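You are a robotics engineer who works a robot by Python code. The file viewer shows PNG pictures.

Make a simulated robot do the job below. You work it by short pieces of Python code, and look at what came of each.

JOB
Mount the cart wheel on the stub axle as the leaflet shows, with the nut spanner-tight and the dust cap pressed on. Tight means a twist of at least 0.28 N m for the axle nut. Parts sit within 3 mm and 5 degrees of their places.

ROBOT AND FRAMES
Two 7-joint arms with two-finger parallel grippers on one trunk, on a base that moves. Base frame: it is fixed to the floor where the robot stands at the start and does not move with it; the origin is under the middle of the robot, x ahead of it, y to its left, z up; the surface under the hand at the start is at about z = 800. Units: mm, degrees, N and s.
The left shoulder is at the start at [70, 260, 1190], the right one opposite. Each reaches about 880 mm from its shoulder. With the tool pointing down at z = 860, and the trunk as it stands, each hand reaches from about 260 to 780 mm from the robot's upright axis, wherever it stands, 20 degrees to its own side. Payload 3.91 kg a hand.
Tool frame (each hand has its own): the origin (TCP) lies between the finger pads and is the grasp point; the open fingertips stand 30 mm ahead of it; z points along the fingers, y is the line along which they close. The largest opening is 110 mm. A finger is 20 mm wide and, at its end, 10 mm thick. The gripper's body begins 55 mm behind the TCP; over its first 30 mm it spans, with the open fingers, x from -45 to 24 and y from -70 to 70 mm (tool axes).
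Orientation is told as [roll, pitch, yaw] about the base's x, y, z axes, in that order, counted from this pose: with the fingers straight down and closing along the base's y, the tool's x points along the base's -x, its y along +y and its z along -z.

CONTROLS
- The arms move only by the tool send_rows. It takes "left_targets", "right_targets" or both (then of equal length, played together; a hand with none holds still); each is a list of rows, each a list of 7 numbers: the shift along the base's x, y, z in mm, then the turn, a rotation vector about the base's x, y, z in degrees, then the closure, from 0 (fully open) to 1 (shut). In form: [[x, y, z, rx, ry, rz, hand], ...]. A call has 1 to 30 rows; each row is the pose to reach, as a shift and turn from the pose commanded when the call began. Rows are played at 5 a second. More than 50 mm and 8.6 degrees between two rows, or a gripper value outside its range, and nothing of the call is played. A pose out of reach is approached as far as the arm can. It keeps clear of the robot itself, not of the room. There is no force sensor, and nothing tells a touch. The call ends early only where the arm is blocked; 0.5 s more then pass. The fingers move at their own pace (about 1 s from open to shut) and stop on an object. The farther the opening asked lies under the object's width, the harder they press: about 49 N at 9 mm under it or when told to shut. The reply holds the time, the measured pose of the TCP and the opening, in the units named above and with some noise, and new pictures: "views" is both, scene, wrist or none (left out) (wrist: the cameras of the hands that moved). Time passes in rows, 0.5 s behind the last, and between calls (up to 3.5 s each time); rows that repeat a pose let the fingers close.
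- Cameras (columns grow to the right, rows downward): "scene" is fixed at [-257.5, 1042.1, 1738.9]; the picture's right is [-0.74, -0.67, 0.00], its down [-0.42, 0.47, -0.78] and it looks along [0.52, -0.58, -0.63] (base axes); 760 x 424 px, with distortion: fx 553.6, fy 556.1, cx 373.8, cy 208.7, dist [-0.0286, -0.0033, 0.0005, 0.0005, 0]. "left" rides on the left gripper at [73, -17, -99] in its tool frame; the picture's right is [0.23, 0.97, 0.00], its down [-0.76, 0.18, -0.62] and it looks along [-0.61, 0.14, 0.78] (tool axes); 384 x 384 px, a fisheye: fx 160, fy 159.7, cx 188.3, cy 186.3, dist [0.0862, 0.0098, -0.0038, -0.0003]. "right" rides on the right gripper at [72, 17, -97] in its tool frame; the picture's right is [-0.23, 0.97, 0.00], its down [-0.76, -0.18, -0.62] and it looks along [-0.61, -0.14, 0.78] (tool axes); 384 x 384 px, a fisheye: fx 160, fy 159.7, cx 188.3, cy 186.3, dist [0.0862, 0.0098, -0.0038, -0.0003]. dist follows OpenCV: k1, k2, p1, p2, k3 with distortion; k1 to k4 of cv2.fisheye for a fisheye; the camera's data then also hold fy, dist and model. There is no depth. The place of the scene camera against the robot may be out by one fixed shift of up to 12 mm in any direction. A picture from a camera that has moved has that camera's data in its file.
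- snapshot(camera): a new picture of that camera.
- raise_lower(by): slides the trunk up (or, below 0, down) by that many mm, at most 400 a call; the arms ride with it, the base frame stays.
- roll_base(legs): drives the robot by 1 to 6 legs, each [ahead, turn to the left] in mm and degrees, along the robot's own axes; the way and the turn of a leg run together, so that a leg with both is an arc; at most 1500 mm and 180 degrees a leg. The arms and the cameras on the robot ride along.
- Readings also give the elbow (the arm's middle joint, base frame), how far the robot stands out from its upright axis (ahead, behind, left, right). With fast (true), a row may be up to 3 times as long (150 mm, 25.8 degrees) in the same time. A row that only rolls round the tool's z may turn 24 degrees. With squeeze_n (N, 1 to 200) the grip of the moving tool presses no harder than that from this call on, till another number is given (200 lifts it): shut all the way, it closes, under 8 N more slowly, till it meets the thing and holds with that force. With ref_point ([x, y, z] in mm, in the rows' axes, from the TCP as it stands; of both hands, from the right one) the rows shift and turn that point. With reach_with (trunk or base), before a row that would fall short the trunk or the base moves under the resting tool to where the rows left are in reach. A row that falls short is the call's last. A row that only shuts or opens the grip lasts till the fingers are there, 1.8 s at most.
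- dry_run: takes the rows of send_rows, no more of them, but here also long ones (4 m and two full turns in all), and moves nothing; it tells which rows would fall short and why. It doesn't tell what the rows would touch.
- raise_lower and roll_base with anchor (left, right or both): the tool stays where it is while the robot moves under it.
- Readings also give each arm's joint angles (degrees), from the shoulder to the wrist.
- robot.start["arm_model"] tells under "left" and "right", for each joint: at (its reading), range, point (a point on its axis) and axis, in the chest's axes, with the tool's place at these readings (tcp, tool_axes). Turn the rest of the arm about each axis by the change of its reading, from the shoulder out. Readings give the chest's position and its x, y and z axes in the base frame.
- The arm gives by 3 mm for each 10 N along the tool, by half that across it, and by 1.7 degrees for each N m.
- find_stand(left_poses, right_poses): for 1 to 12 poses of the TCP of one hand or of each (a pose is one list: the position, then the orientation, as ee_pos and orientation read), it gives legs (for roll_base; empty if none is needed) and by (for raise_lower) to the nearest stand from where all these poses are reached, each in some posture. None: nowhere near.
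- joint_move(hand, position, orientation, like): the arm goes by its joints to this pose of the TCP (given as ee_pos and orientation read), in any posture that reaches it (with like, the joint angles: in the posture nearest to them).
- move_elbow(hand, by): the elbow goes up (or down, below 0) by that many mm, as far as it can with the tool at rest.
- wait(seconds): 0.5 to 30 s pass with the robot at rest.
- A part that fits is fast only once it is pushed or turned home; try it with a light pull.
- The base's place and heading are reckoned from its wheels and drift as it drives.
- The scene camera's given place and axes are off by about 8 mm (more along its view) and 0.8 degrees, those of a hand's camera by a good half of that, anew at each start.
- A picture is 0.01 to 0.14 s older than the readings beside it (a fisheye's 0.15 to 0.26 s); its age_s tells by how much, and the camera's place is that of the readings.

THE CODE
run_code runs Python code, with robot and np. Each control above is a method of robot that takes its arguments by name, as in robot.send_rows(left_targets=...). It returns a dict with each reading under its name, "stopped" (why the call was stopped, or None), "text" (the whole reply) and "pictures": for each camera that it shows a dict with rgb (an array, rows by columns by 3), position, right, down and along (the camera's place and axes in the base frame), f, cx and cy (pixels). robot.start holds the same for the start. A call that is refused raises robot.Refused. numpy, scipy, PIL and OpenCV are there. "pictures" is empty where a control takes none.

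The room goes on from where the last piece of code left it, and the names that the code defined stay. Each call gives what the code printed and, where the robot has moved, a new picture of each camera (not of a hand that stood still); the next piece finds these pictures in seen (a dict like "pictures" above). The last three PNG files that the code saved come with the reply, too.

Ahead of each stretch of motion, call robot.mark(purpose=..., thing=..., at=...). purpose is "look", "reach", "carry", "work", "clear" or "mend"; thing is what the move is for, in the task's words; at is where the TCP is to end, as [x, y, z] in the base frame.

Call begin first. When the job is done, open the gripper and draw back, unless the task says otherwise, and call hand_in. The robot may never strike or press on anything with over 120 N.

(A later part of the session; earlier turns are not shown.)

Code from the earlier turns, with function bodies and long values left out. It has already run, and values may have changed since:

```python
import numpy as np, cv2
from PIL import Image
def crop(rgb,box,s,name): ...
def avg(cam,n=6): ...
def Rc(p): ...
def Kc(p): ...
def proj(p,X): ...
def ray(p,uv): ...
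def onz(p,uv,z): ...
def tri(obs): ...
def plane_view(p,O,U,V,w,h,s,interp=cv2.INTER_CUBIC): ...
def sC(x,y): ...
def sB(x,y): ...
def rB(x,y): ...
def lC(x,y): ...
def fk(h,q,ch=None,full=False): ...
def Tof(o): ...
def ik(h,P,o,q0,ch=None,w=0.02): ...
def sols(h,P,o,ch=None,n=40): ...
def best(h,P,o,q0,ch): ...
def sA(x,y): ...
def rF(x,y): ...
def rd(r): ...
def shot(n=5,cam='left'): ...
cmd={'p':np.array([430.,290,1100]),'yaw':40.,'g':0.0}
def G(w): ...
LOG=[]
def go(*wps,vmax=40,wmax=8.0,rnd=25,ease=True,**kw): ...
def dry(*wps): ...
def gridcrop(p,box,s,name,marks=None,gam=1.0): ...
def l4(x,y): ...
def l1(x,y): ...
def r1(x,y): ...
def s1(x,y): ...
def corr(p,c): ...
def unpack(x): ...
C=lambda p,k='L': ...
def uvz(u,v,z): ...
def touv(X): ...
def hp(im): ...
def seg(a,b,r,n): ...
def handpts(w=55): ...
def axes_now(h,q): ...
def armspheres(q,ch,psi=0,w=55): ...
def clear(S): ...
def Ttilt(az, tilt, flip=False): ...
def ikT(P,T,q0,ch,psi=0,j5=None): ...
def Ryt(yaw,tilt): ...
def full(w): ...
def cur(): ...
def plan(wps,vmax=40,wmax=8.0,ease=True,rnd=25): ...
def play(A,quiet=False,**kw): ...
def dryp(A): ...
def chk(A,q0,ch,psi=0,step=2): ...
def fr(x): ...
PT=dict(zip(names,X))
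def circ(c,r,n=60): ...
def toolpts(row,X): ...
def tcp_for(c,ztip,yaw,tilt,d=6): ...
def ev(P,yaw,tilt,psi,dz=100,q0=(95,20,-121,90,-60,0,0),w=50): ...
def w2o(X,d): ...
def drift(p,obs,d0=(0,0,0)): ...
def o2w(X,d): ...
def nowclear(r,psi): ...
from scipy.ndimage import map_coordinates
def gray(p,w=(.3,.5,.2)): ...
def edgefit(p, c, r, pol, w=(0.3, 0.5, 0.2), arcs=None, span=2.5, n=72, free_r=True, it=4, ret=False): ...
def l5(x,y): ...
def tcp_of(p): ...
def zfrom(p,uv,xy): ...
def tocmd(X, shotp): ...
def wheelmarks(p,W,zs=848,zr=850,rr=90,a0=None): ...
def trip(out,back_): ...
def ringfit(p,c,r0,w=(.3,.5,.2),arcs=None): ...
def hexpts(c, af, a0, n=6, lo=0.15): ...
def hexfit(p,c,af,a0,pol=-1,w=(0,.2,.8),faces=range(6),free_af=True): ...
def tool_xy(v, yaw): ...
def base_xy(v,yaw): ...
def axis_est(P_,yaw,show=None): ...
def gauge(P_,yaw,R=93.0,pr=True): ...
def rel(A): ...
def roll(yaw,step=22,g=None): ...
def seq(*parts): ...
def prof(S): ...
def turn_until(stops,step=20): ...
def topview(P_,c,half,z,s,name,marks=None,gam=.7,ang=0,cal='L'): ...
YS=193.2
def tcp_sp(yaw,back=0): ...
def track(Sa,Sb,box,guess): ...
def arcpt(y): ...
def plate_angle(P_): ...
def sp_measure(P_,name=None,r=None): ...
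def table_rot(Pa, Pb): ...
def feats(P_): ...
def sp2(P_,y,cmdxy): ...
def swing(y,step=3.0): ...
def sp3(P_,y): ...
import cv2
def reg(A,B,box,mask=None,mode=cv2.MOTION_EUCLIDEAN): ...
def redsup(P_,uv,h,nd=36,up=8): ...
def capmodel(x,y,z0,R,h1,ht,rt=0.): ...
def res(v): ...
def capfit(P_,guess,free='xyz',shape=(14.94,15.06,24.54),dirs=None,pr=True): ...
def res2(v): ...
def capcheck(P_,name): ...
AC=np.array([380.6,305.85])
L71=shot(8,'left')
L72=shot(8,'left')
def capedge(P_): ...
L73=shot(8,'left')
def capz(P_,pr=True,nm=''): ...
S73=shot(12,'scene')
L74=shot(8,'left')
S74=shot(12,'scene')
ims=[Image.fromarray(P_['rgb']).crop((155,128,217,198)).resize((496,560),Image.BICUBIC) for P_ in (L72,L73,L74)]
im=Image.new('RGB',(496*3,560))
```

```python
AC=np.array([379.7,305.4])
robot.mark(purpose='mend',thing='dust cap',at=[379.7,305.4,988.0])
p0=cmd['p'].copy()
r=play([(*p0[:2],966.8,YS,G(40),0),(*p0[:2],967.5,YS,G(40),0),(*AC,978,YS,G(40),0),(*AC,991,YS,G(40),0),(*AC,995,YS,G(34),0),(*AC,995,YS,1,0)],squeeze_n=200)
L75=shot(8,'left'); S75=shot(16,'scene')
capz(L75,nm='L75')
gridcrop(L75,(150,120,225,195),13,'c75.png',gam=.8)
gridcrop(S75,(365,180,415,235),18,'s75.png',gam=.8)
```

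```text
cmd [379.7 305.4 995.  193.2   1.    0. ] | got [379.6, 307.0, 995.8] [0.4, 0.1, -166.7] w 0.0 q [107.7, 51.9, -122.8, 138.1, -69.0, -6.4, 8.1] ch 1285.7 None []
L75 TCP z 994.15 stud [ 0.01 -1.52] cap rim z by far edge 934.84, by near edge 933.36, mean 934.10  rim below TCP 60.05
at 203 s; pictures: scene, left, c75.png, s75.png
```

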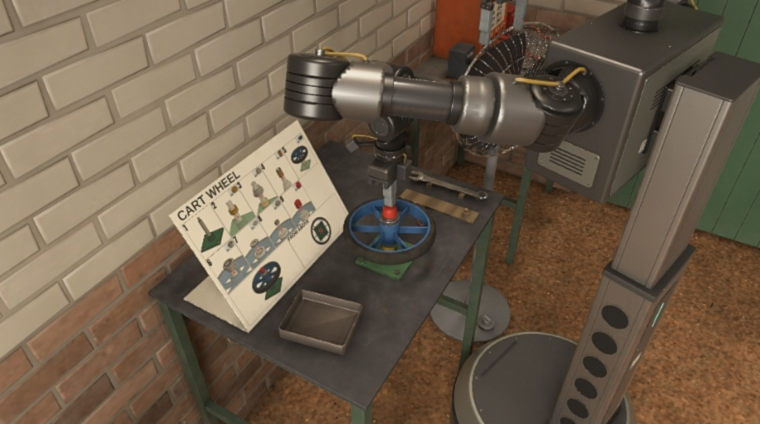

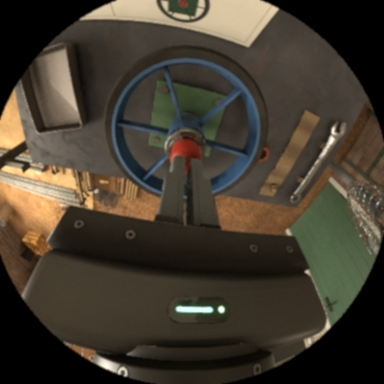

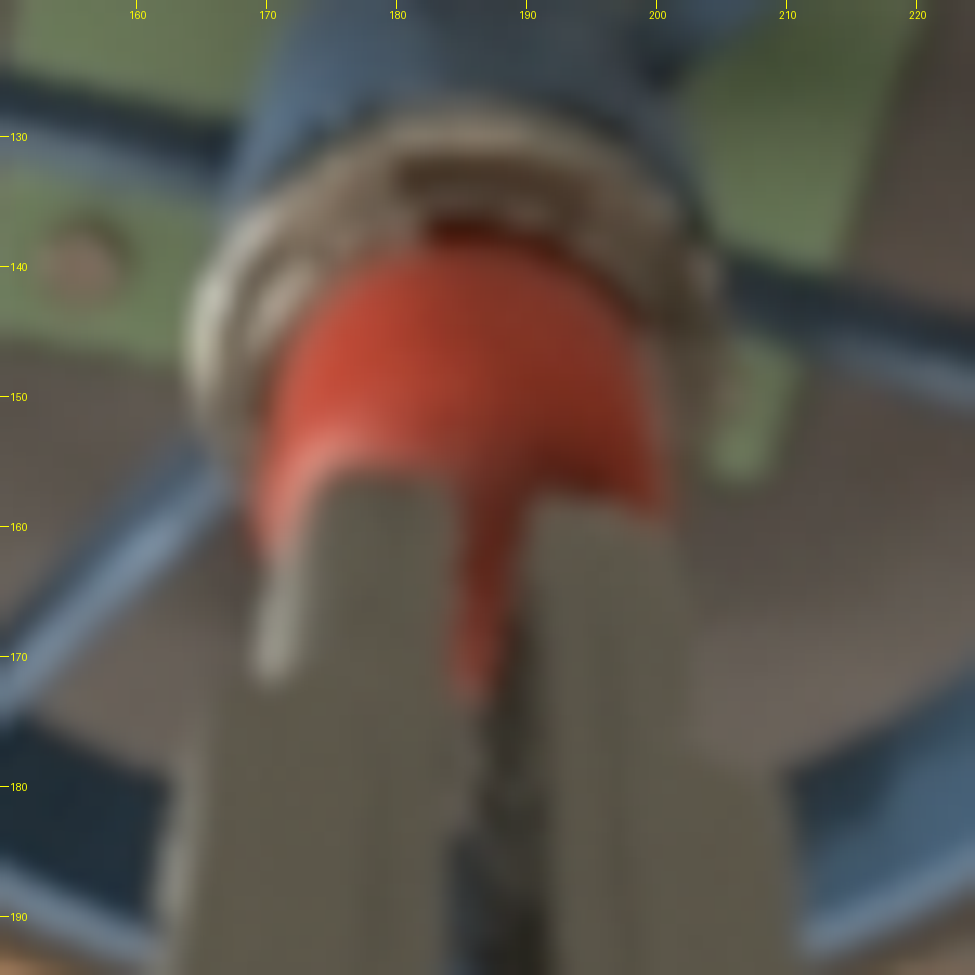

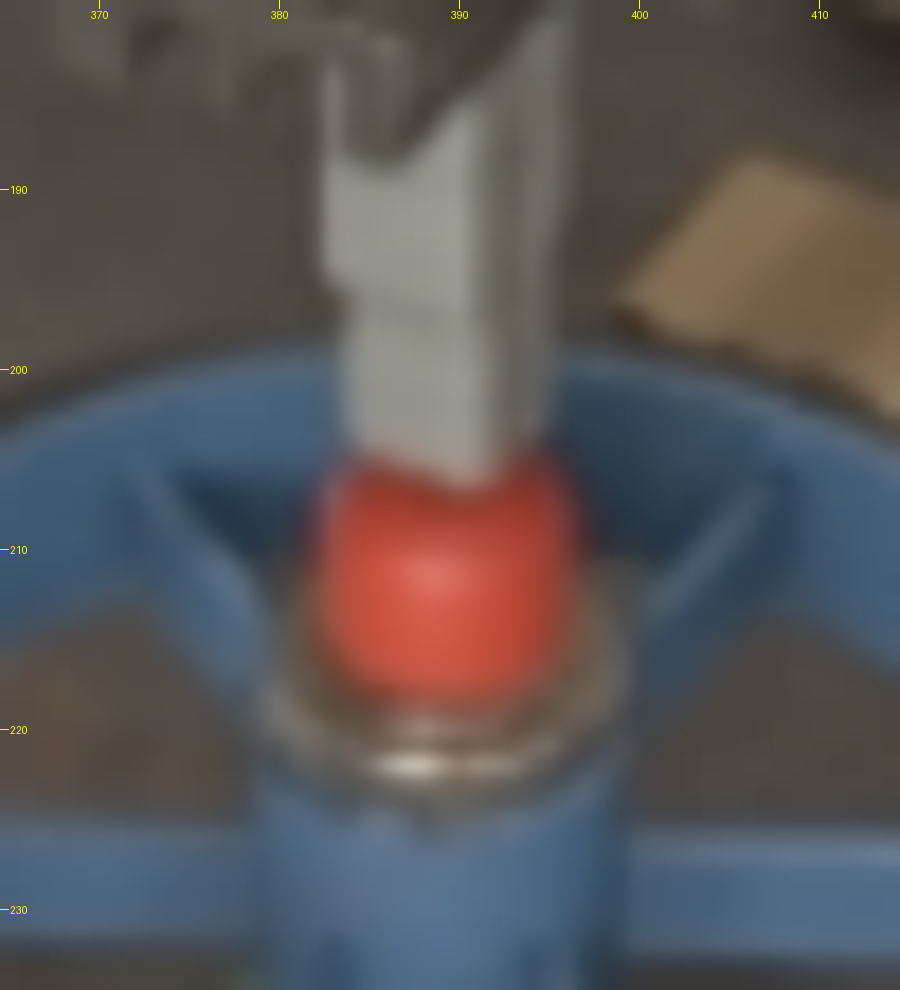

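```python
robot.mark(purpose='work',thing='dust cap',at=[379.7,305.4,988.0])
r=play([(*AC,z,YS,1,0) for z in (991,988.5,986.5,986.5)])
L76=shot(8,'left'); S76=shot(16,'scene'); z76,_=gauge(L76,YS); capz(L76,nm='L76')
print('force about %.0f N'%((z76+0.8-986.5)/.3))
```

```text
cmd [379.7 305.4 986.5 193.2   1.    0. ] | got [379.4, 307.1, 989.5] [0.4, 0.3, -166.8] w 0.0 q [106.5, 51.8, -122.9, 137.5, -68.7, -7.6, 7.6] ch 1286.6 None []
gauge: TCP z 987.95 rim in tool [ 0.71 -1.31] in base [0.4  1.44] rms 0.14 | read [380.38 307.09 989.38]
L76 TCP z 987.95 stud [-0.7  -1.23] cap rim z by far edge 934.38, by near edge 935.92, mean 935.15  rim below TCP 52.80
force about 7 N
at 204 s; pictures: scene, left
```

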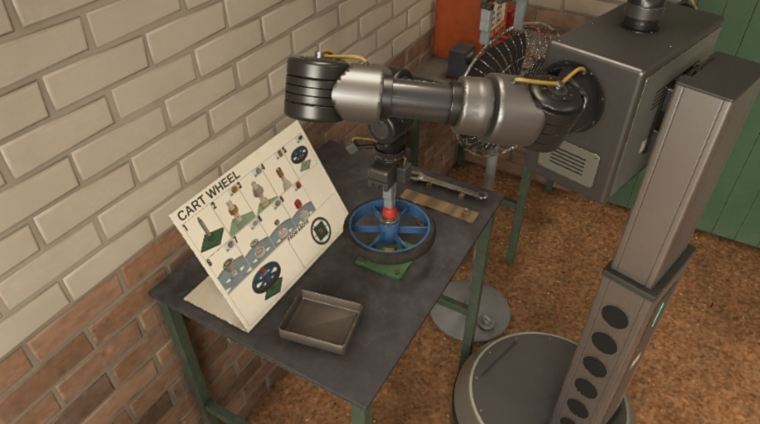

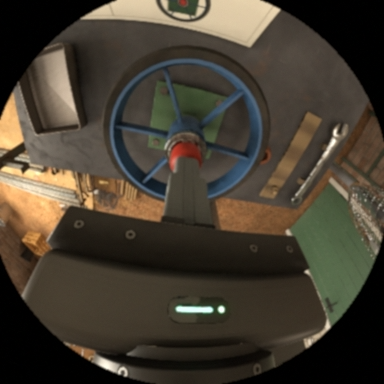

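```python
try:
    r=play([(*AC,z,YS,1,0) for z in (983.5,980.5,977.5,975,973,971.5,971.5,971.5)])
except RuntimeError as e:
    print(e)
L77=shot(8,'left'); S77=shot(16,'scene'); z77,_=gauge(L77,YS); capz(L77,nm='L77')
print('force about %.0f N'%((z77+0.8-cmd['p'][2])/.3),'moved %.2f'%(z76-z77))
ims=[Image.fromarray(P_['rgb']).crop((372,192,408,230)).resize((504,532),Image.BICUBIC) for P_ in (S75,S76,S77)]
im=Image.new('RGB',(504*3,532))
for k,a in enumerate(ims): im.paste(a,(k*504,0))
im.save('cmp.png')
for P_ in (S74,S75,S76,S77):
    q=P_['rgb'].astype(float); q=(q[...,0]-q[...,1])[213:223,389:392].mean(1); print(q.round(0))
```

```text
cmd [379.7 305.4 971.5 193.2   1.    0. ] | got [378.6, 306.4, 988.4] [-0.1, 0.8, -166.9] w 0.0 q [106.0, 51.5, -122.7, 137.2, -69.1, -8.3, 7.7] ch 1284.3 None []
gauge: TCP z 986.77 rim in tool [ 1.22 -1.65] in base [0.81 1.88] rms 0.16 | read [379.75 305.65 987.09]
L77 TCP z 986.77 stud [-0.19 -1.57] cap rim z by far edge 936.84, by near edge 934.64, mean 935.74  rim below TCP 51.03
force about 54 N moved 1.18
[78. 80. 82. 81. 72. 54. 32. 19. 15. 12.]
[127. 129. 130. 128. 115.  87.  51.  28.  21.  17.]
[125. 128. 129. 127. 115.  87.  51.  28.  19.  16.]
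[123. 127. 129. 127. 117.  93.  58.  30.  18.  12.]
at 206 s; pictures: scene, cmp.png
```

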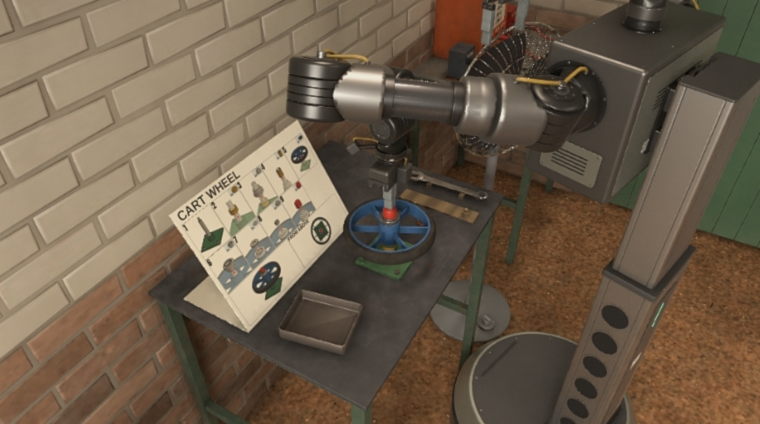

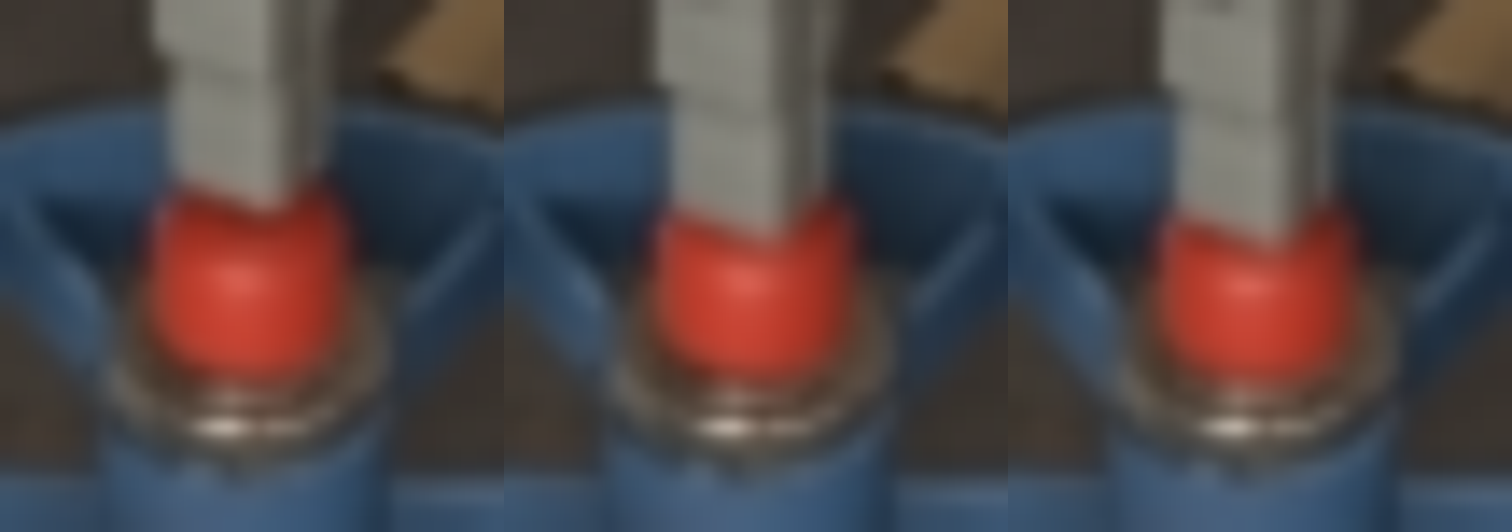

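```python
robot.mark(purpose='reach',thing='dust cap',at=[379.4,305.3,972.0])
AC=np.array([379.5,305.3])
r=play([(*AC,977,YS,1,0),(*AC,985,YS,1,0),(*AC,992,YS,1,0),(*AC,993,YS,1,0),(*AC,993,YS,G(42),0)])
L78=shot(8,'left'); S78=shot(24,'scene'); capz(L78,nm='L78')
def rimrow(P_):
    q=P_['rgb'].astype(float); q=(q[...,0]-q[...,1])[213:223,387:392].mean(1); top=q[1:3].mean(); bot=q[-2:].mean()
    return 213+((np.clip((q-bot)/(top-bot),0,1))[2:8].sum()+2)-.5
for nm in ('S75','S76','S77','S78'): print(nm,'%.3f'%rimrow(globals()[nm]))
gridcrop(L78,(150,120,225,195),13,'c78.png',gam=.8)
```

```text
cmd [379.5  305.3  993.   193.2    0.62   0.  ] | got [378.1, 305.6, 993.6] [0.3, 0.2, -166.9] w 42.2 q [106.9, 51.8, -122.1, 138.2, -69.5, -6.9, 8.4] ch 1285.4 None []
L78 TCP z 991.98 stud [ 0.51 -1.85] cap rim z by far edge 935.35, by near edge 932.73, mean 934.04  rim below TCP 57.94
S75 218.302
S76 218.310
S77 218.555
S78 218.671
at 207 s; pictures: scene, right, left, c78.png
```

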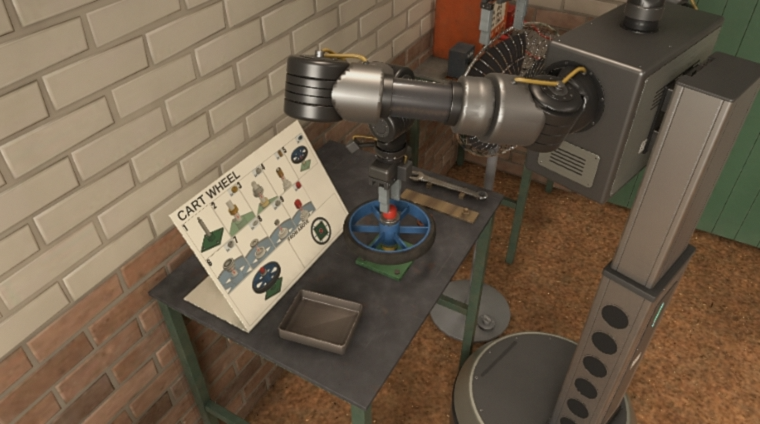

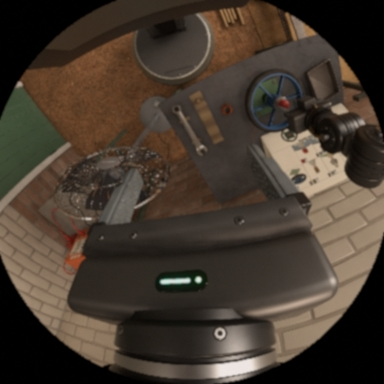

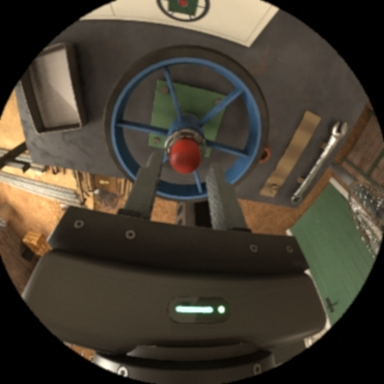

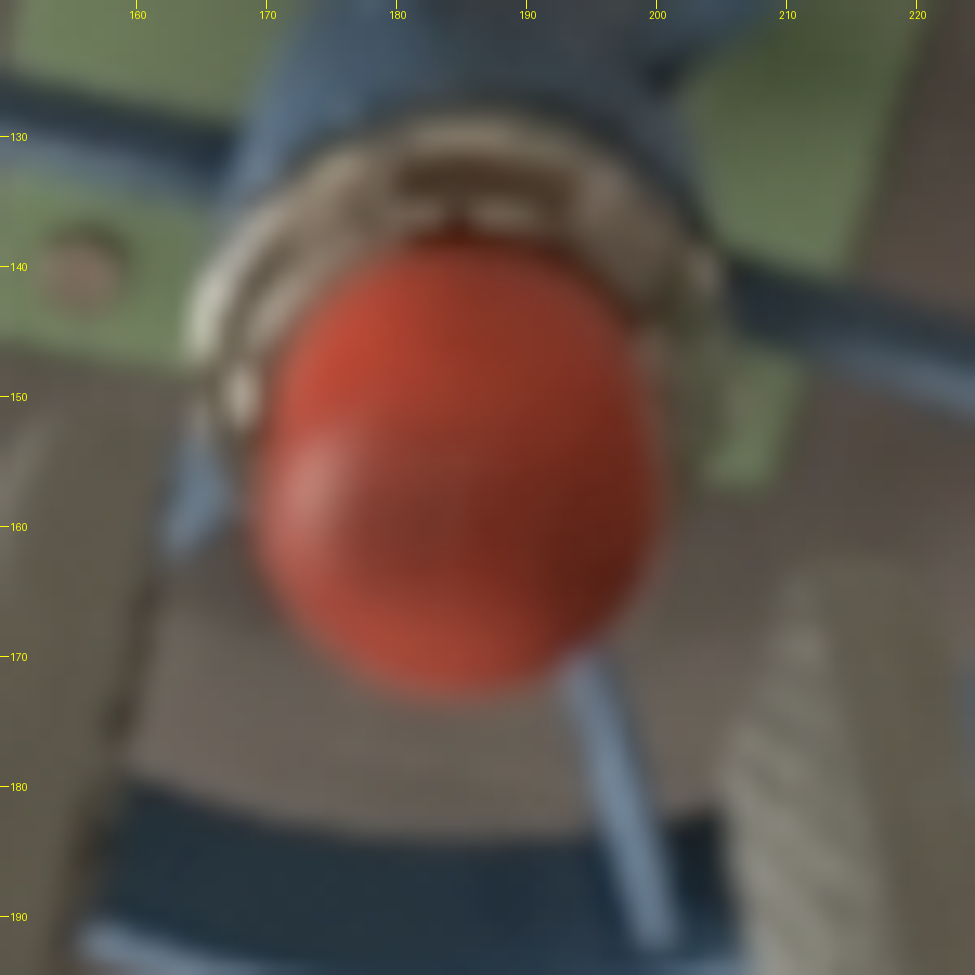

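```python
AC=np.array([379.7,305.6])
robot.mark(purpose='work',thing='dust cap',at=[379.7,305.6,976.0])
r=play([(*AC,984,YS,G(40),0),(*AC,974,YS,G(36),0),(*AC,970.5,YS,G(35),0),(*AC,970.5,YS,1,0),(*AC,970.5,YS,1,0)],squeeze_n=2)
L79=shot(8,'left'); S79=shot(16,'scene'); capz(L79,nm='L79'); print(capedge(L79))
```

```text
cmd [379.7 305.6 970.5 193.2   1.    0. ] | got [379.4, 307.8, 969.6] [0.2, 0.1, -166.9] w 30.8 q [102.8, 51.5, -122.6, 136.0, -68.2, -10.3, 6.5] ch 1285.4 None []
L79 TCP z 969.28 stud [-0.26 -1.58] cap rim z by far edge 936.11, by near edge 935.20, mean 935.65  rim below TCP 33.62
[ 240.04  187.19  113.67 -202.54 -149.19  -74.36]
at 210 s; pictures: scene, left
```

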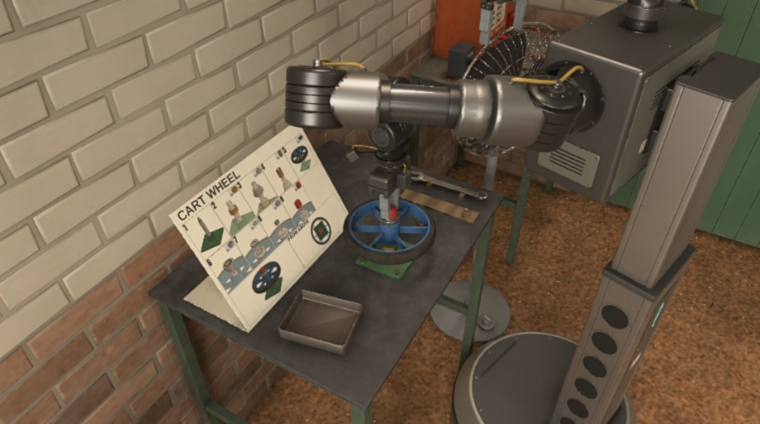

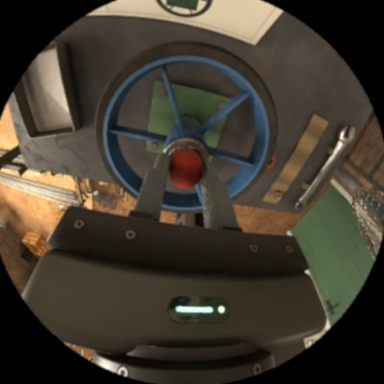

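```python
r=play([(*AC,z,YS,1,0) for z in (971.7,973,974.3,975.5,975.5)])
L80=shot(8,'left'); S80=shot(16,'scene'); capz(L79,nm='L79'); capz(L80,nm='L80'); print(capedge(L79)); print(capedge(L80))
def rimrow2(P_):
    q=P_['rgb'].astype(float); q=(q[...,0]-q[...,1])[211:223,390:393].mean(1); top=q[1:4].mean(); bot=q[-2:].mean()
    return 211+((np.clip((q-bot)/(top-bot),0,1))[3:10].sum()+3)-.5
for nm in ('S73','S74','S75','S77','S78','S79','S80'): print(nm,'%.3f'%rimrow2(globals()[nm]))
ims=[Image.fromarray(P_['rgb']).crop((155,128,217,198)).resize((496,560),Image.BICUBIC) for P_ in (L79,L80)]+[Image.fromarray(S80['rgb']).crop((374,194,405,229)).resize((496,560),Image.BICUBIC)]
im=Image.new('RGB',(496*3,560))
for k,a in enumerate(ims): im.paste(a,(k*496,0))
im.save('cmp.png')
```

```text
cmd [379.7 305.6 975.5 193.2   1.    0. ] | got [379.5, 307.0, 974.3] [0.2, -0.1, -166.8] w 30.8 q [103.6, 51.7, -122.3, 136.4, -68.6, -9.4, 6.8] ch 1285.4 None []
L79 TCP z 969.28 stud [-0.26 -1.58] cap rim z by far edge 936.11, by near edge 935.20, mean 935.65  rim below TCP 33.62
L80 TCP z 973.86 stud [-0.03 -1.61] cap rim z by far edge 940.85, by near edge 940.81, mean 940.83  rim below TCP 33.04
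[ 240.04  187.19  113.67 -202.54 -149.19  -74.36]
[ 239.96  187.19  113.68 -202.46 -149.19  -76.06]
S73 217.073
S74 218.336
S75 218.335
S77 218.607
S78 218.668
S79 218.709
S80 217.342
at 211 s; pictures: scene, left, cmp.png
```

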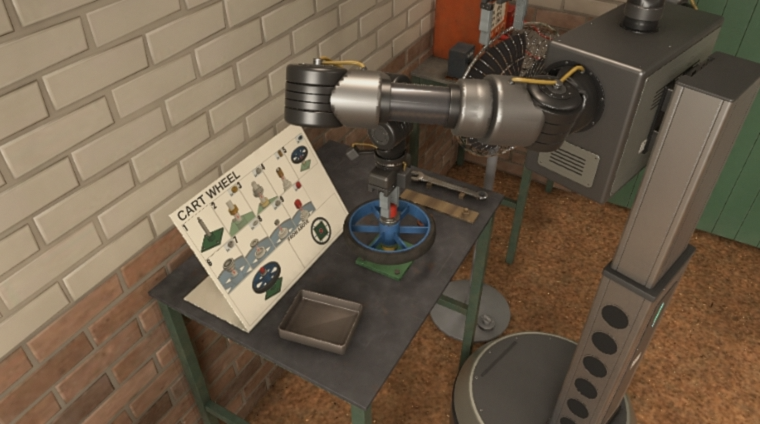

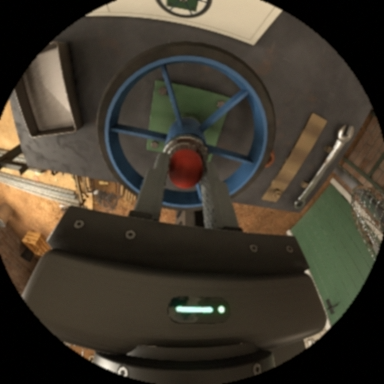

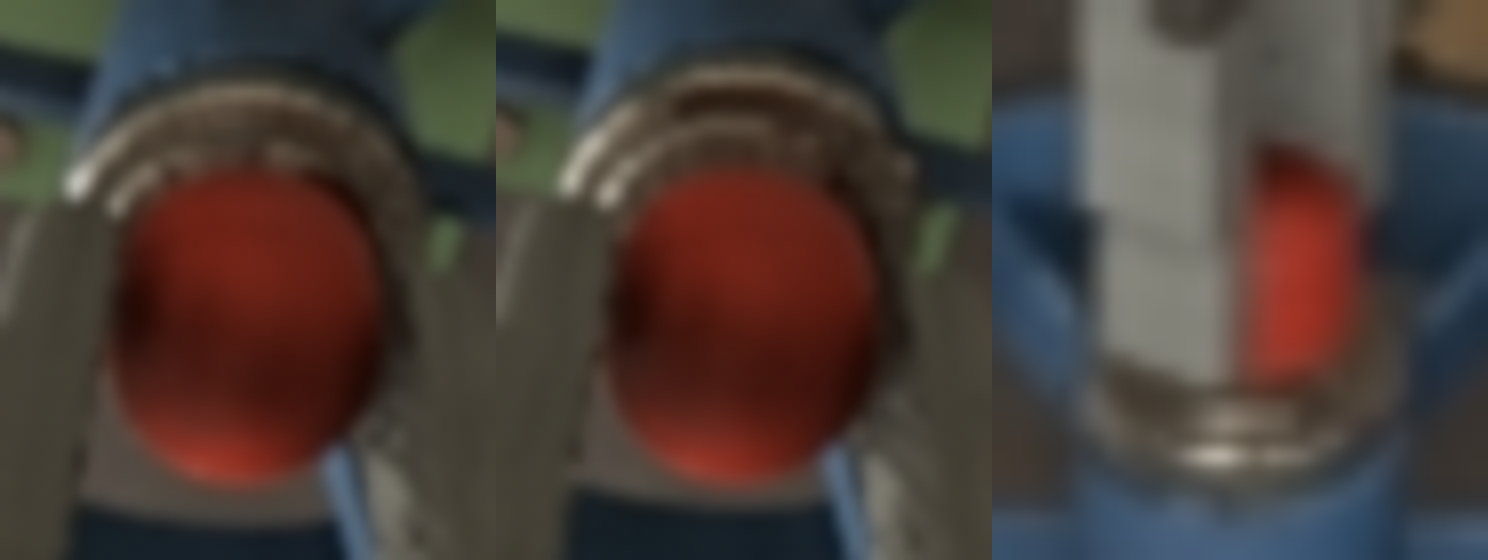

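```python
for i,(c,r) in enumerate(LOG): print(i,r['time_s'],c.round(1).tolist(),r['left_ee_pos'],r['left_width'])
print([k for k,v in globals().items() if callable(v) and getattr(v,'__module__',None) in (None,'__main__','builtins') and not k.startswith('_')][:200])
import glob; print(sorted(glob.glob('*.png')))
```

```text
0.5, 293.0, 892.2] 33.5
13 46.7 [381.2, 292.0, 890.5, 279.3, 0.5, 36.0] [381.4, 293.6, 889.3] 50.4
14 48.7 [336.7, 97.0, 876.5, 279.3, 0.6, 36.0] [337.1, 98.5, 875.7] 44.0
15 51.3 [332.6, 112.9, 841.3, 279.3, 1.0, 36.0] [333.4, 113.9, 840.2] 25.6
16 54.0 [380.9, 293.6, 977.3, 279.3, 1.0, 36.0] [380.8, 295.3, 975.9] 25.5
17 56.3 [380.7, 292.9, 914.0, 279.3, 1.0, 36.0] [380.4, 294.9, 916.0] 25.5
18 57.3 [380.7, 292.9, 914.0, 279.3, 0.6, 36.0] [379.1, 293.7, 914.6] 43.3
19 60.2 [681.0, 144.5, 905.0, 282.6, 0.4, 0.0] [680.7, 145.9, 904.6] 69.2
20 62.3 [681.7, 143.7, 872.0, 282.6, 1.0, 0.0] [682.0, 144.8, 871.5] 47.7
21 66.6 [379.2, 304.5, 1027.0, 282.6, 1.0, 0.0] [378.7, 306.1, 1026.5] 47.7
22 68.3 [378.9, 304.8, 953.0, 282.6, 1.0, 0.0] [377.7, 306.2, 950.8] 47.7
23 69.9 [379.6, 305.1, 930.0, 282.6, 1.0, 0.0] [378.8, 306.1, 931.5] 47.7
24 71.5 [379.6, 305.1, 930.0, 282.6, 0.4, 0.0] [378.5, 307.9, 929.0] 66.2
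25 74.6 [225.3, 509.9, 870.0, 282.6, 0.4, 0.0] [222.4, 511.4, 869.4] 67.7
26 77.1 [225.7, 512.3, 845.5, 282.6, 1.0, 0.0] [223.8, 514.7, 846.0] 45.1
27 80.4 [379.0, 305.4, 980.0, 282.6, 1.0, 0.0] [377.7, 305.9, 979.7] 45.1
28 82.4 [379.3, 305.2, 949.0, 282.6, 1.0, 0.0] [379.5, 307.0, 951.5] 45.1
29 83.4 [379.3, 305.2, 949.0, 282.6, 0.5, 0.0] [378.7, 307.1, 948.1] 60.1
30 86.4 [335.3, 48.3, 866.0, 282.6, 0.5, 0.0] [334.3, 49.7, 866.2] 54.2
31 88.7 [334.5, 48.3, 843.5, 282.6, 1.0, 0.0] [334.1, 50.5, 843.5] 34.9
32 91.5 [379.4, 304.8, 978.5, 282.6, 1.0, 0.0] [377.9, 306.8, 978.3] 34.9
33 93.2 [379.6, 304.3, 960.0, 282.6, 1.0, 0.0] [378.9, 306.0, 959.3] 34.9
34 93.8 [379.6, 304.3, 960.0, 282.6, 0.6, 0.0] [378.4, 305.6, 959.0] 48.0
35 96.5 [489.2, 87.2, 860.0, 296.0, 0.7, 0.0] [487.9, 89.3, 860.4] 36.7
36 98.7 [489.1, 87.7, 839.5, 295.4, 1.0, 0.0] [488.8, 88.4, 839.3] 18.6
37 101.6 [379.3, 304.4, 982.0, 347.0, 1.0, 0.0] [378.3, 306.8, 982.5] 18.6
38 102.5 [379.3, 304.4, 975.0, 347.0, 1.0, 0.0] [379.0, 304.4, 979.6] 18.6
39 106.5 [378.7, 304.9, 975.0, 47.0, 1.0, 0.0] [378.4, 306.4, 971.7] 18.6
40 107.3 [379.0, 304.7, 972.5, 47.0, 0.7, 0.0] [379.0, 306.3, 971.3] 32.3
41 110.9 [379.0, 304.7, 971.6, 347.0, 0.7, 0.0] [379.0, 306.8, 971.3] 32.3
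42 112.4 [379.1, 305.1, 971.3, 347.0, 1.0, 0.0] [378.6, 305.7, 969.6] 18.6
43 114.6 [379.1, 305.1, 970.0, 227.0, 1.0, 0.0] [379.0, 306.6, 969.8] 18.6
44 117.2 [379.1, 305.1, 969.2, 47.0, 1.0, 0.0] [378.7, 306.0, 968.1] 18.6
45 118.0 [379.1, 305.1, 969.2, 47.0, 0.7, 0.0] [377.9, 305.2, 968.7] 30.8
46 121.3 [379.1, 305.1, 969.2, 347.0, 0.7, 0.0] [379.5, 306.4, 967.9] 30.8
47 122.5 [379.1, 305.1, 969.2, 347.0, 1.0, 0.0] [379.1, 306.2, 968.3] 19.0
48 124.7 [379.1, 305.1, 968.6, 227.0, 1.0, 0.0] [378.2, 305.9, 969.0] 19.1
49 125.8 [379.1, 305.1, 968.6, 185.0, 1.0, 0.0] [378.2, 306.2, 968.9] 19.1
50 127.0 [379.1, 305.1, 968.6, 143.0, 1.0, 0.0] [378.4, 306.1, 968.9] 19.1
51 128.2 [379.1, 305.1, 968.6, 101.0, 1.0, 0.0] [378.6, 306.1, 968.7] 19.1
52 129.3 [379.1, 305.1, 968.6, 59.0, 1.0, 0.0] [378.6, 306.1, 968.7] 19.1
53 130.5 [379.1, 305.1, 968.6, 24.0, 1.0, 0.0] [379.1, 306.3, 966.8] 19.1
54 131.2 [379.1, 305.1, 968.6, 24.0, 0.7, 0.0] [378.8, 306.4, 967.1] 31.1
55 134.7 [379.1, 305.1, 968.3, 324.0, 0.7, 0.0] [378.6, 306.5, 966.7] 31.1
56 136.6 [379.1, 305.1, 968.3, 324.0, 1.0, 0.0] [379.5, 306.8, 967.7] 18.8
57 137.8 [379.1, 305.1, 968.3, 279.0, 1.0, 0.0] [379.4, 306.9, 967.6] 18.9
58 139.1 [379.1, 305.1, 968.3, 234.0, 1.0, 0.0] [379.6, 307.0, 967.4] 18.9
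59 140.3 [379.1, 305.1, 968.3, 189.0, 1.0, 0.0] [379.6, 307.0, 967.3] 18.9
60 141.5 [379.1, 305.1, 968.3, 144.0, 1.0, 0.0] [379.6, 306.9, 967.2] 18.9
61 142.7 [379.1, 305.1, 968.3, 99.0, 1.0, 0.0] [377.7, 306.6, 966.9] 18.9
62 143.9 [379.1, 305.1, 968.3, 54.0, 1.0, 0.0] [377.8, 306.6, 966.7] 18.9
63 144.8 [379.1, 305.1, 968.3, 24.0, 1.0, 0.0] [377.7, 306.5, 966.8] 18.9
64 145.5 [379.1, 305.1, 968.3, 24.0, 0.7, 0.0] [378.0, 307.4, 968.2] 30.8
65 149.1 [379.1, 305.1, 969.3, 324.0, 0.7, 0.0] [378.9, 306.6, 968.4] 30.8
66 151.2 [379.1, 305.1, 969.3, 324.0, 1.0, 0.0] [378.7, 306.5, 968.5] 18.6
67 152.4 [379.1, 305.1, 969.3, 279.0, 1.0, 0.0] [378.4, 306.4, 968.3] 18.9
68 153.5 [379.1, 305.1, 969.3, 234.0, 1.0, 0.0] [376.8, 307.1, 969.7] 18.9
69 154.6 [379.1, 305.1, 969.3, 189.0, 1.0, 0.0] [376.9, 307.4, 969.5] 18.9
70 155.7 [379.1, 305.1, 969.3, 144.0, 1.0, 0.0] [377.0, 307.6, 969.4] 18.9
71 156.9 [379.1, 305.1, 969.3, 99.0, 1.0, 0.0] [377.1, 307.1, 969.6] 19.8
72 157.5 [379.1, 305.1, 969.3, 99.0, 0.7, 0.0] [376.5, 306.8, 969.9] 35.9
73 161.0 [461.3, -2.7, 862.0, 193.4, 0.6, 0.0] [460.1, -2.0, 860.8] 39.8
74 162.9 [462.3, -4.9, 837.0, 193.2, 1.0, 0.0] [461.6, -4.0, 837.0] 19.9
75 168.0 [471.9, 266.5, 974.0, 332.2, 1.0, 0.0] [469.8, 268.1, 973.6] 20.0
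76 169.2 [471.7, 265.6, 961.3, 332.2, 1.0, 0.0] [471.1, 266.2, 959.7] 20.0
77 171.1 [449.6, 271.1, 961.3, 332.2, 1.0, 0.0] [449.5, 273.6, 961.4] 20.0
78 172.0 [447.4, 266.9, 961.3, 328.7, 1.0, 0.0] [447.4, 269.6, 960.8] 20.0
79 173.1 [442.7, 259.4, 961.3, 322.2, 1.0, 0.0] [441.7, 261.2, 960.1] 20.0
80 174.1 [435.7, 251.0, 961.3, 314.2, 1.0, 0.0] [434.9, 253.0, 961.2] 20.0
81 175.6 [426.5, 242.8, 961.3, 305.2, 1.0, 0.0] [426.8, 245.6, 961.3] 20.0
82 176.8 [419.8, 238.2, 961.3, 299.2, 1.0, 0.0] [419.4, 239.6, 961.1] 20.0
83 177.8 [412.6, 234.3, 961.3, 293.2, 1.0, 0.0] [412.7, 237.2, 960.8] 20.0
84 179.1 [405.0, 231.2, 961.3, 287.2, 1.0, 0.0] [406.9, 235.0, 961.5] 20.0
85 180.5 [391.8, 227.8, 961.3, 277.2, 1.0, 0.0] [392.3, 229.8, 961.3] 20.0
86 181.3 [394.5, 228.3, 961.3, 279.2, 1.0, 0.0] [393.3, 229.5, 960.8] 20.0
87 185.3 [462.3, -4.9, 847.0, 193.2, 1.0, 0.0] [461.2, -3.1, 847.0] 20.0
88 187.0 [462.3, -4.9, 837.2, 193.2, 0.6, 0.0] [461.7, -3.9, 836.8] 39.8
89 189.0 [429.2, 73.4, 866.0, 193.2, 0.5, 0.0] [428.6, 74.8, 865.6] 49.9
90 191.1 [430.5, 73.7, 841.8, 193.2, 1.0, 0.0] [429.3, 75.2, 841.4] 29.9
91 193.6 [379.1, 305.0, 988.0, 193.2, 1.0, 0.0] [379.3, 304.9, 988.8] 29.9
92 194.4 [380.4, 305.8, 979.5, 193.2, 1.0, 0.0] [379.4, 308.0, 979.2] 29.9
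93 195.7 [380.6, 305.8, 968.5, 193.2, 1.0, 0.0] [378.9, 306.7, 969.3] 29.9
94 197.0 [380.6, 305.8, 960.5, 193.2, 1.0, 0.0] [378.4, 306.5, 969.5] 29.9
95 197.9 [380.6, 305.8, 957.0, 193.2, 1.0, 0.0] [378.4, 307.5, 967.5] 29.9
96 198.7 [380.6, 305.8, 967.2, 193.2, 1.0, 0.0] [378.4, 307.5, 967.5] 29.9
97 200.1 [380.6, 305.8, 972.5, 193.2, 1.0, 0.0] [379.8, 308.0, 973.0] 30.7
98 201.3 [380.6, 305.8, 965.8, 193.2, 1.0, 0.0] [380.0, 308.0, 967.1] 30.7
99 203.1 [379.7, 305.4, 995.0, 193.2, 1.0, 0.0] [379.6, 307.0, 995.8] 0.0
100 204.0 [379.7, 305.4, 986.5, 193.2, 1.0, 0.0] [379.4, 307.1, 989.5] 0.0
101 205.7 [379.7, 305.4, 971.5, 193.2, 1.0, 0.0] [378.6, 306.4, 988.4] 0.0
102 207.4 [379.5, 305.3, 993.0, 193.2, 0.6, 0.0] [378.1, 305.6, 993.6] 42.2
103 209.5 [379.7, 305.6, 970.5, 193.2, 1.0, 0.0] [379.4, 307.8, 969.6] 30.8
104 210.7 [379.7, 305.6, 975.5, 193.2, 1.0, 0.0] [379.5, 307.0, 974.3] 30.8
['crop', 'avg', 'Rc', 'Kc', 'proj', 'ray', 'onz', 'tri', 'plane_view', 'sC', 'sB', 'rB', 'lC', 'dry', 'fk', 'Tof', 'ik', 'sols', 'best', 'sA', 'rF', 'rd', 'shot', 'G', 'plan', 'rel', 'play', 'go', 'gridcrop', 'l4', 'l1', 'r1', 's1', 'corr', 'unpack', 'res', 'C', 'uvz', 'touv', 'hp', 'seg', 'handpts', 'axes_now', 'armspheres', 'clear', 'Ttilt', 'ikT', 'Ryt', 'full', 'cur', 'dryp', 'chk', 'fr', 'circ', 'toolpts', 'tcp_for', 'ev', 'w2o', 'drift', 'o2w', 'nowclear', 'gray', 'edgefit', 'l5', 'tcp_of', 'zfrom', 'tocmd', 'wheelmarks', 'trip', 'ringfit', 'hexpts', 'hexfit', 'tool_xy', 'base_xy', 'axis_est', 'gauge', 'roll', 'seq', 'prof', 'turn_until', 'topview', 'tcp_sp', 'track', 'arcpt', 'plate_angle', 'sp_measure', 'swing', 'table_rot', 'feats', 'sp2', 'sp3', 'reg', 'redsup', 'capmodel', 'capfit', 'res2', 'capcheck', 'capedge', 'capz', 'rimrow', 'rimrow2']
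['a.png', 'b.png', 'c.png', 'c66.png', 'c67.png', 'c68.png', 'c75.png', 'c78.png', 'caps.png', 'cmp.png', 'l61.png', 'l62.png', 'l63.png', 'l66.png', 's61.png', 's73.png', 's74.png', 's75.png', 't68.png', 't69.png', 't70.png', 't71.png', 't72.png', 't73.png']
at 211 s; pictures: none, as the robot has not moved
```

```python
for i,(c,r) in enumerate(LOG[:14]): print(i,r['time_s'],c.round(1).tolist(),r['left_ee_pos'],r['left_width'])
BL,BR,TR=PT['leafBL'],PT['leafBR'],PT['leafTR']; ex=(BR-BL)/np.linalg.norm(BR-BL); up=TR-BR; up-=ex*(up@ex); H=np.linalg.norm(up); up/=H; Wd=np.linalg.norm(BR-BL); nrm=np.cross(ex,up)
TL=BL+up*H; print(Wd,H,nrm)
cen=BL+ex*Wd/2+up*H/2
for i in range(0,81):
    P_=globals().get('L%d'%i)
    if P_ is None: continue
    p=C(P_); out=[]
    for fx,fy in ((.9,.5),(.7,.5),(.35,.15),(.5,.5),(.1,.5)):
        X=BL+ex*Wd*fx+up*H*fy; uv=proj(p,X); v=p['position']-X; d=np.linalg.norm(v)
        ok=np.hypot(uv[0]-188,uv[1]-186)<200 and 0<uv[0]<384 and 0<uv[1]<205 and v@nrm>0
        out.append('%4.0f/%2.0f'%(d,np.degrees(np.arccos(v@nrm/d))) if ok else '   -   ')
    if any('/' in o for o in out): print(i,out)
SA=shot(40,'scene')
im=plane_view(C(SA,'S'),TL,ex,-up,Wd,H,3.5); Image.fromarray(im).save('a.png')
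```

```text
0 12.2 [395.0, 145.0, 900.0, 100.0, 0.4] [394.9, 146.7, 898.4] 68.2
1 16.8 [635.0, 160.0, 942.0, 230.0, 0.5, 28.0] [635.1, 160.1, 942.2] 55.7
2 23.1 [742.9, 326.4, 868.6, 252.0, 0.5, 36.0] [744.2, 328.5, 868.2] 54.9
3 25.8 [752.0, 341.2, 833.6, 252.0, 1.0, 36.0] [752.8, 338.5, 834.0] 32.9
4 29.3 [450.0, 108.0, 1000.0, 260.0, 1.0, 36.0] [449.6, 105.8, 1001.2] 32.9
5 32.4 [380.9, 292.7, 969.0, 279.3, 1.0, 36.0] [380.0, 293.1, 967.6] 32.9
6 33.9 [380.8, 294.2, 945.0, 279.3, 1.0, 36.0] [381.8, 295.5, 944.0] 32.9
7 35.6 [380.8, 294.4, 868.0, 279.3, 1.0, 36.0] [380.2, 295.5, 868.4] 32.9
8 36.4 [380.8, 294.4, 868.0, 279.3, 0.5, 36.0] [379.7, 297.0, 867.1] 49.9
9 38.7 [476.3, 134.1, 872.1, 279.3, 0.5, 36.0] [474.5, 135.1, 872.2] 52.0
10 40.5 [474.6, 146.9, 842.3, 279.3, 1.0, 36.0] [474.3, 148.2, 841.8] 34.0
11 43.0 [381.2, 293.1, 978.0, 279.3, 1.0, 36.0] [381.3, 295.1, 977.2] 33.5
12 45.7 [381.2, 292.0, 890.5, 279.3, 1.0, 36.0] [380.5, 293.0, 892.2] 33.5
13 46.7 [381.2, 292.0, 890.5, 279.3, 0.5, 36.0] [381.4, 293.6, 889.3] 50.4
420.7520281586089 299.4290952251017 [-0.84 -0.19  0.51]
0 [' 458/29', ' 438/24', ' 490/35', ' 433/23', ' 472/32']
1 [' 537/33', ' 520/30', ' 580/39', ' 516/29', ' 549/35']
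2 [' 358/19', '   -   ', ' 487/46', '   -   ', '   -   ']
4 [' 195/70', '   -   ', '   -   ', '   -   ', '   -   ']
5 [' 189/69', '   -   ', '   -   ', '   -   ', '   -   ']
8 [' 309/ 9', ' 328/21', ' 426/44', ' 365/33', ' 478/50']
9 ['   -   ', ' 297/13', ' 378/40', ' 326/28', '   -   ']
10 ['   -   ', ' 283/13', ' 360/40', ' 313/28', '   -   ']
11 ['   -   ', '   -   ', ' 320/42', '   -   ', '   -   ']
14 ['   -   ', ' 300/13', ' 382/40', ' 329/27', ' 432/47']
15 ['   -   ', '   -   ', ' 333/41', '   -   ', '   -   ']
18 ['   -   ', ' 300/13', ' 382/40', ' 329/27', ' 432/47']
19 ['   -   ', ' 270/16', ' 343/41', ' 302/30', '   -   ']
22 [' 322/20', ' 306/ 8', ' 360/33', ' 312/15', '   -   ']
23 ['   -   ', ' 268/ 6', '   -   ', '   -   ', '   -   ']
24 ['   -   ', ' 259/10', '   -   ', '   -   ', '   -   ']
27 [' 300/20', ' 282/ 4', '   -   ', '   -   ', '   -   ']
28 ['   -   ', ' 267/ 6', '   -   ', '   -   ', '   -   ']
31 ['   -   ', ' 281/ 4', '   -   ', '   -   ', '   -   ']
32 ['   -   ', ' 271/ 5', '   -   ', '   -   ', '   -   ']
35 ['   -   ', '   -   ', ' 389/32', '   -   ', '   -   ']
36 ['   -   ', '   -   ', ' 386/32', '   -   ', '   -   ']
38 ['   -   ', '   -   ', ' 382/31', '   -   ', '   -   ']
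39 ['   -   ', '   -   ', ' 383/32', '   -   ', '   -   ']
42 ['   -   ', '   -   ', ' 380/31', '   -   ', '   -   ']
45 ['   -   ', '   -   ', ' 358/29', '   -   ', '   -   ']
47 ['   -   ', '   -   ', ' 360/29', '   -   ', '   -   ']
48 ['   -   ', ' 283/28', '   -   ', '   -   ', '   -   ']
49 ['   -   ', ' 284/28', '   -   ', '   -   ', '   -   ']
52 ['   -   ', '   -   ', ' 359/45', ' 301/33', '   -   ']
53 ['   -   ', '   -   ', ' 351/46', ' 296/34', '   -   ']
54 ['   -   ', '   -   ', ' 354/42', ' 306/31', '   -   ']
55 ['   -   ', '   -   ', ' 352/42', ' 303/30', '   -   ']
56 ['   -   ', '   -   ', ' 353/42', ' 305/30', '   -   ']
57 ['   -   ', ' 273/14', ' 353/41', '   -   ', '   -   ']
58 ['   -   ', ' 273/14', ' 353/41', '   -   ', '   -   ']
59 ['   -   ', ' 273/14', '   -   ', '   -   ', '   -   ']
60 [' 268/ 5', '   -   ', '   -   ', '   -   ', '   -   ']
61 [' 268/ 5', '   -   ', '   -   ', '   -   ', '   -   ']
62 [' 270/ 6', '   -   ', '   -   ', '   -   ', '   -   ']
63 [' 269/ 6', '   -   ', '   -   ', '   -   ', '   -   ']
64 [' 269/ 6', '   -   ', '   -   ', '   -   ', '   -   ']
at 211 s; pictures: a.png
```

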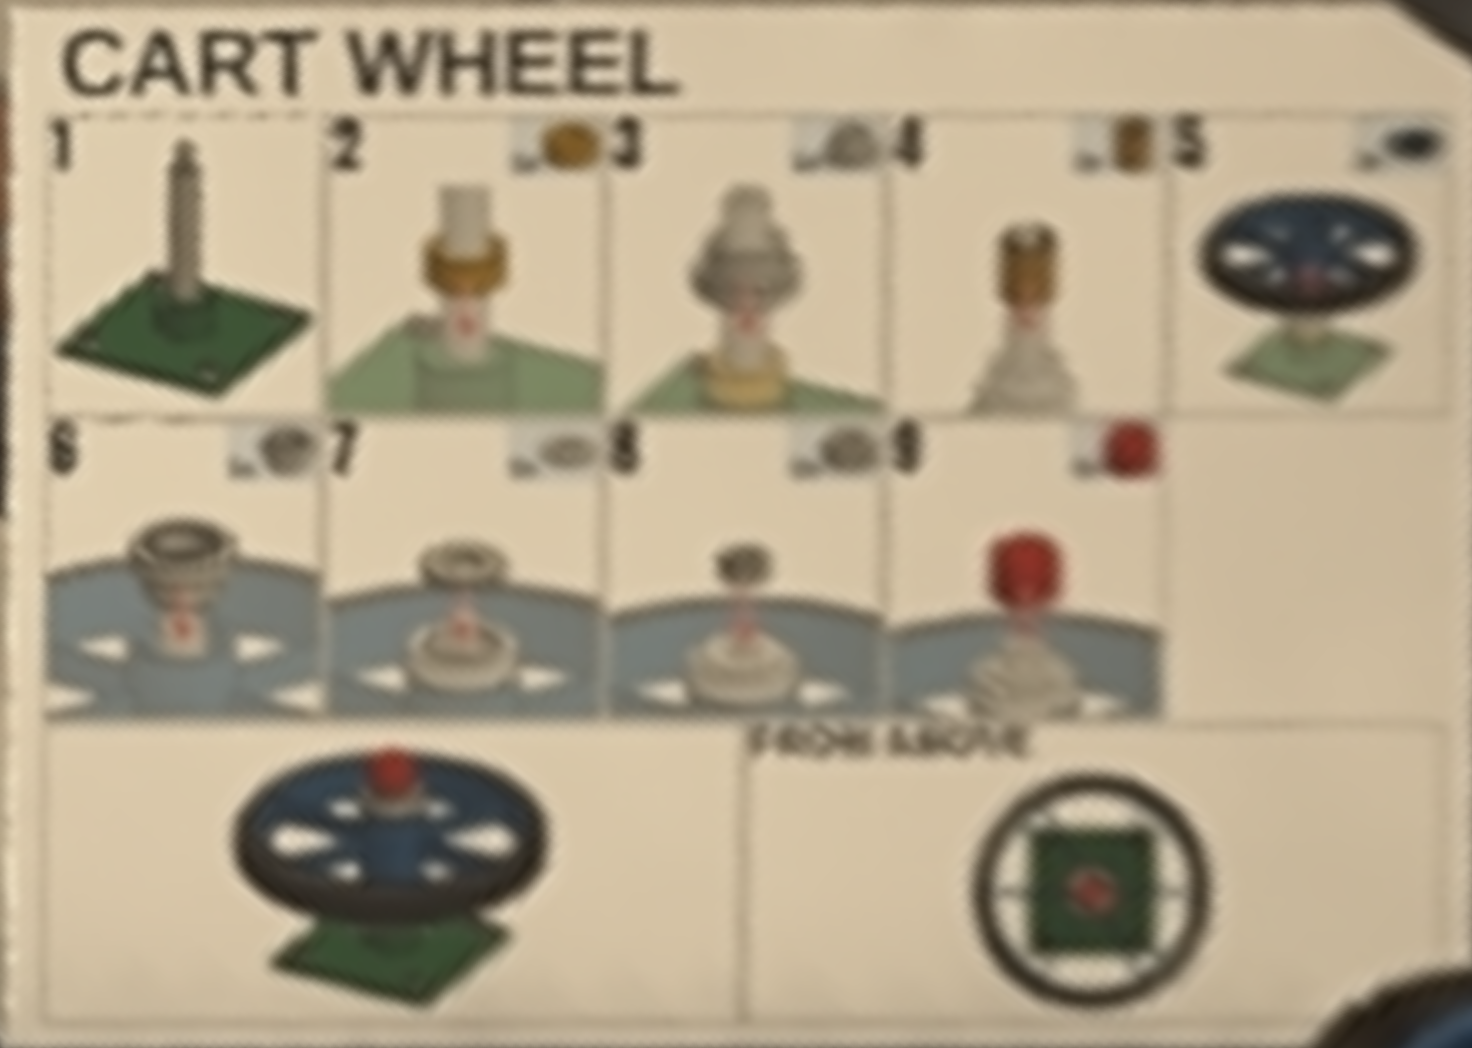

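```python
def stack(x0,y0,w,h,s=8,maxd=400,maxang=45,sharp=True):
    O=TL+ex*x0-up*y0; Xc=O+ex*w/2-up*h/2; views=[]
    for i in range(0,81):
        P_=globals().get('L%d'%i)
        if P_ is None: continue
        p=C(P_); v=p['position']-Xc; d=np.linalg.norm(v); an=np.degrees(np.arccos(v@nrm/d))
        cs=proj(p,np.array([O,O+ex*w,O-up*h,O+ex*w-up*h]))
        if d<maxd and an<maxang and np.all(np.hypot(cs[:,0]-188,cs[:,1]-186)<198) and cs.min()>1 and cs[:,0].max()<382 and cs[:,1].max()<207:
            views.append((d/np.sqrt(np.cos(np.radians(an))),i,plane_view(p,O,ex,-up,w,h,s,cv2.INTER_LANCZOS4).astype(np.float32)))
    views.sort(key=lambda v:v[0]); ref=views[0][2]; acc=[]; used=[]
    for d,i,a in views:
        W=np.eye(2,3,dtype=np.float32)
        try:
            cc,W=cv2.findTransformECC(ref.mean(2),a.mean(2),W,cv2.MOTION_AFFINE,(3,100,1e-5),None,5)
        except Exception: continue
        if cc<.95: continue
        b=cv2.warpAffine(a,W,(a.shape[1],a.shape[0]),flags=cv2.INTER_CUBIC|cv2.WARP_INVERSE_MAP,borderMode=cv2.BORDER_REPLICATE)
        acc.append(b*ref.mean((0,1))/b.mean((0,1))); used.append(i)
    m=np.mean(acc,0); print(used)
    if sharp:
        u=m.copy(); sg=1.35*s
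        for k in range(25): u*=cv2.GaussianBlur(m/np.maximum(cv2.GaussianBlur(u,(0,0),sg),1),(0,0),sg)
        m=u
    return np.clip(m*215/np.percentile(m,95),0,255).astype(np.uint8)
a=stack(252,120,84,88,s=8); b=stack(172,120,84,88,s=8)
im=Image.new('RGB',(84*16,88*8)); im.paste(Image.fromarray(b),(0,0)); im.paste(Image.fromarray(a),(84*8,0)); im.save('a.png')
c=stack(60,205,105,90,s=8,maxd=430,maxang=50); Image.fromarray(c).save('b.png')
try:
    d=stack(12,120,165,88,s=8,maxd=480,maxang=50); Image.fromarray(d).save('c.png')
except Exception as e: print(e)
```

```text
[10, 9, 18, 14, 22, 8]
[9, 14, 18, 8]
[45, 47, 10, 9, 14, 18]
[0]
at 211 s; pictures: a.png, b.png, c.png
```

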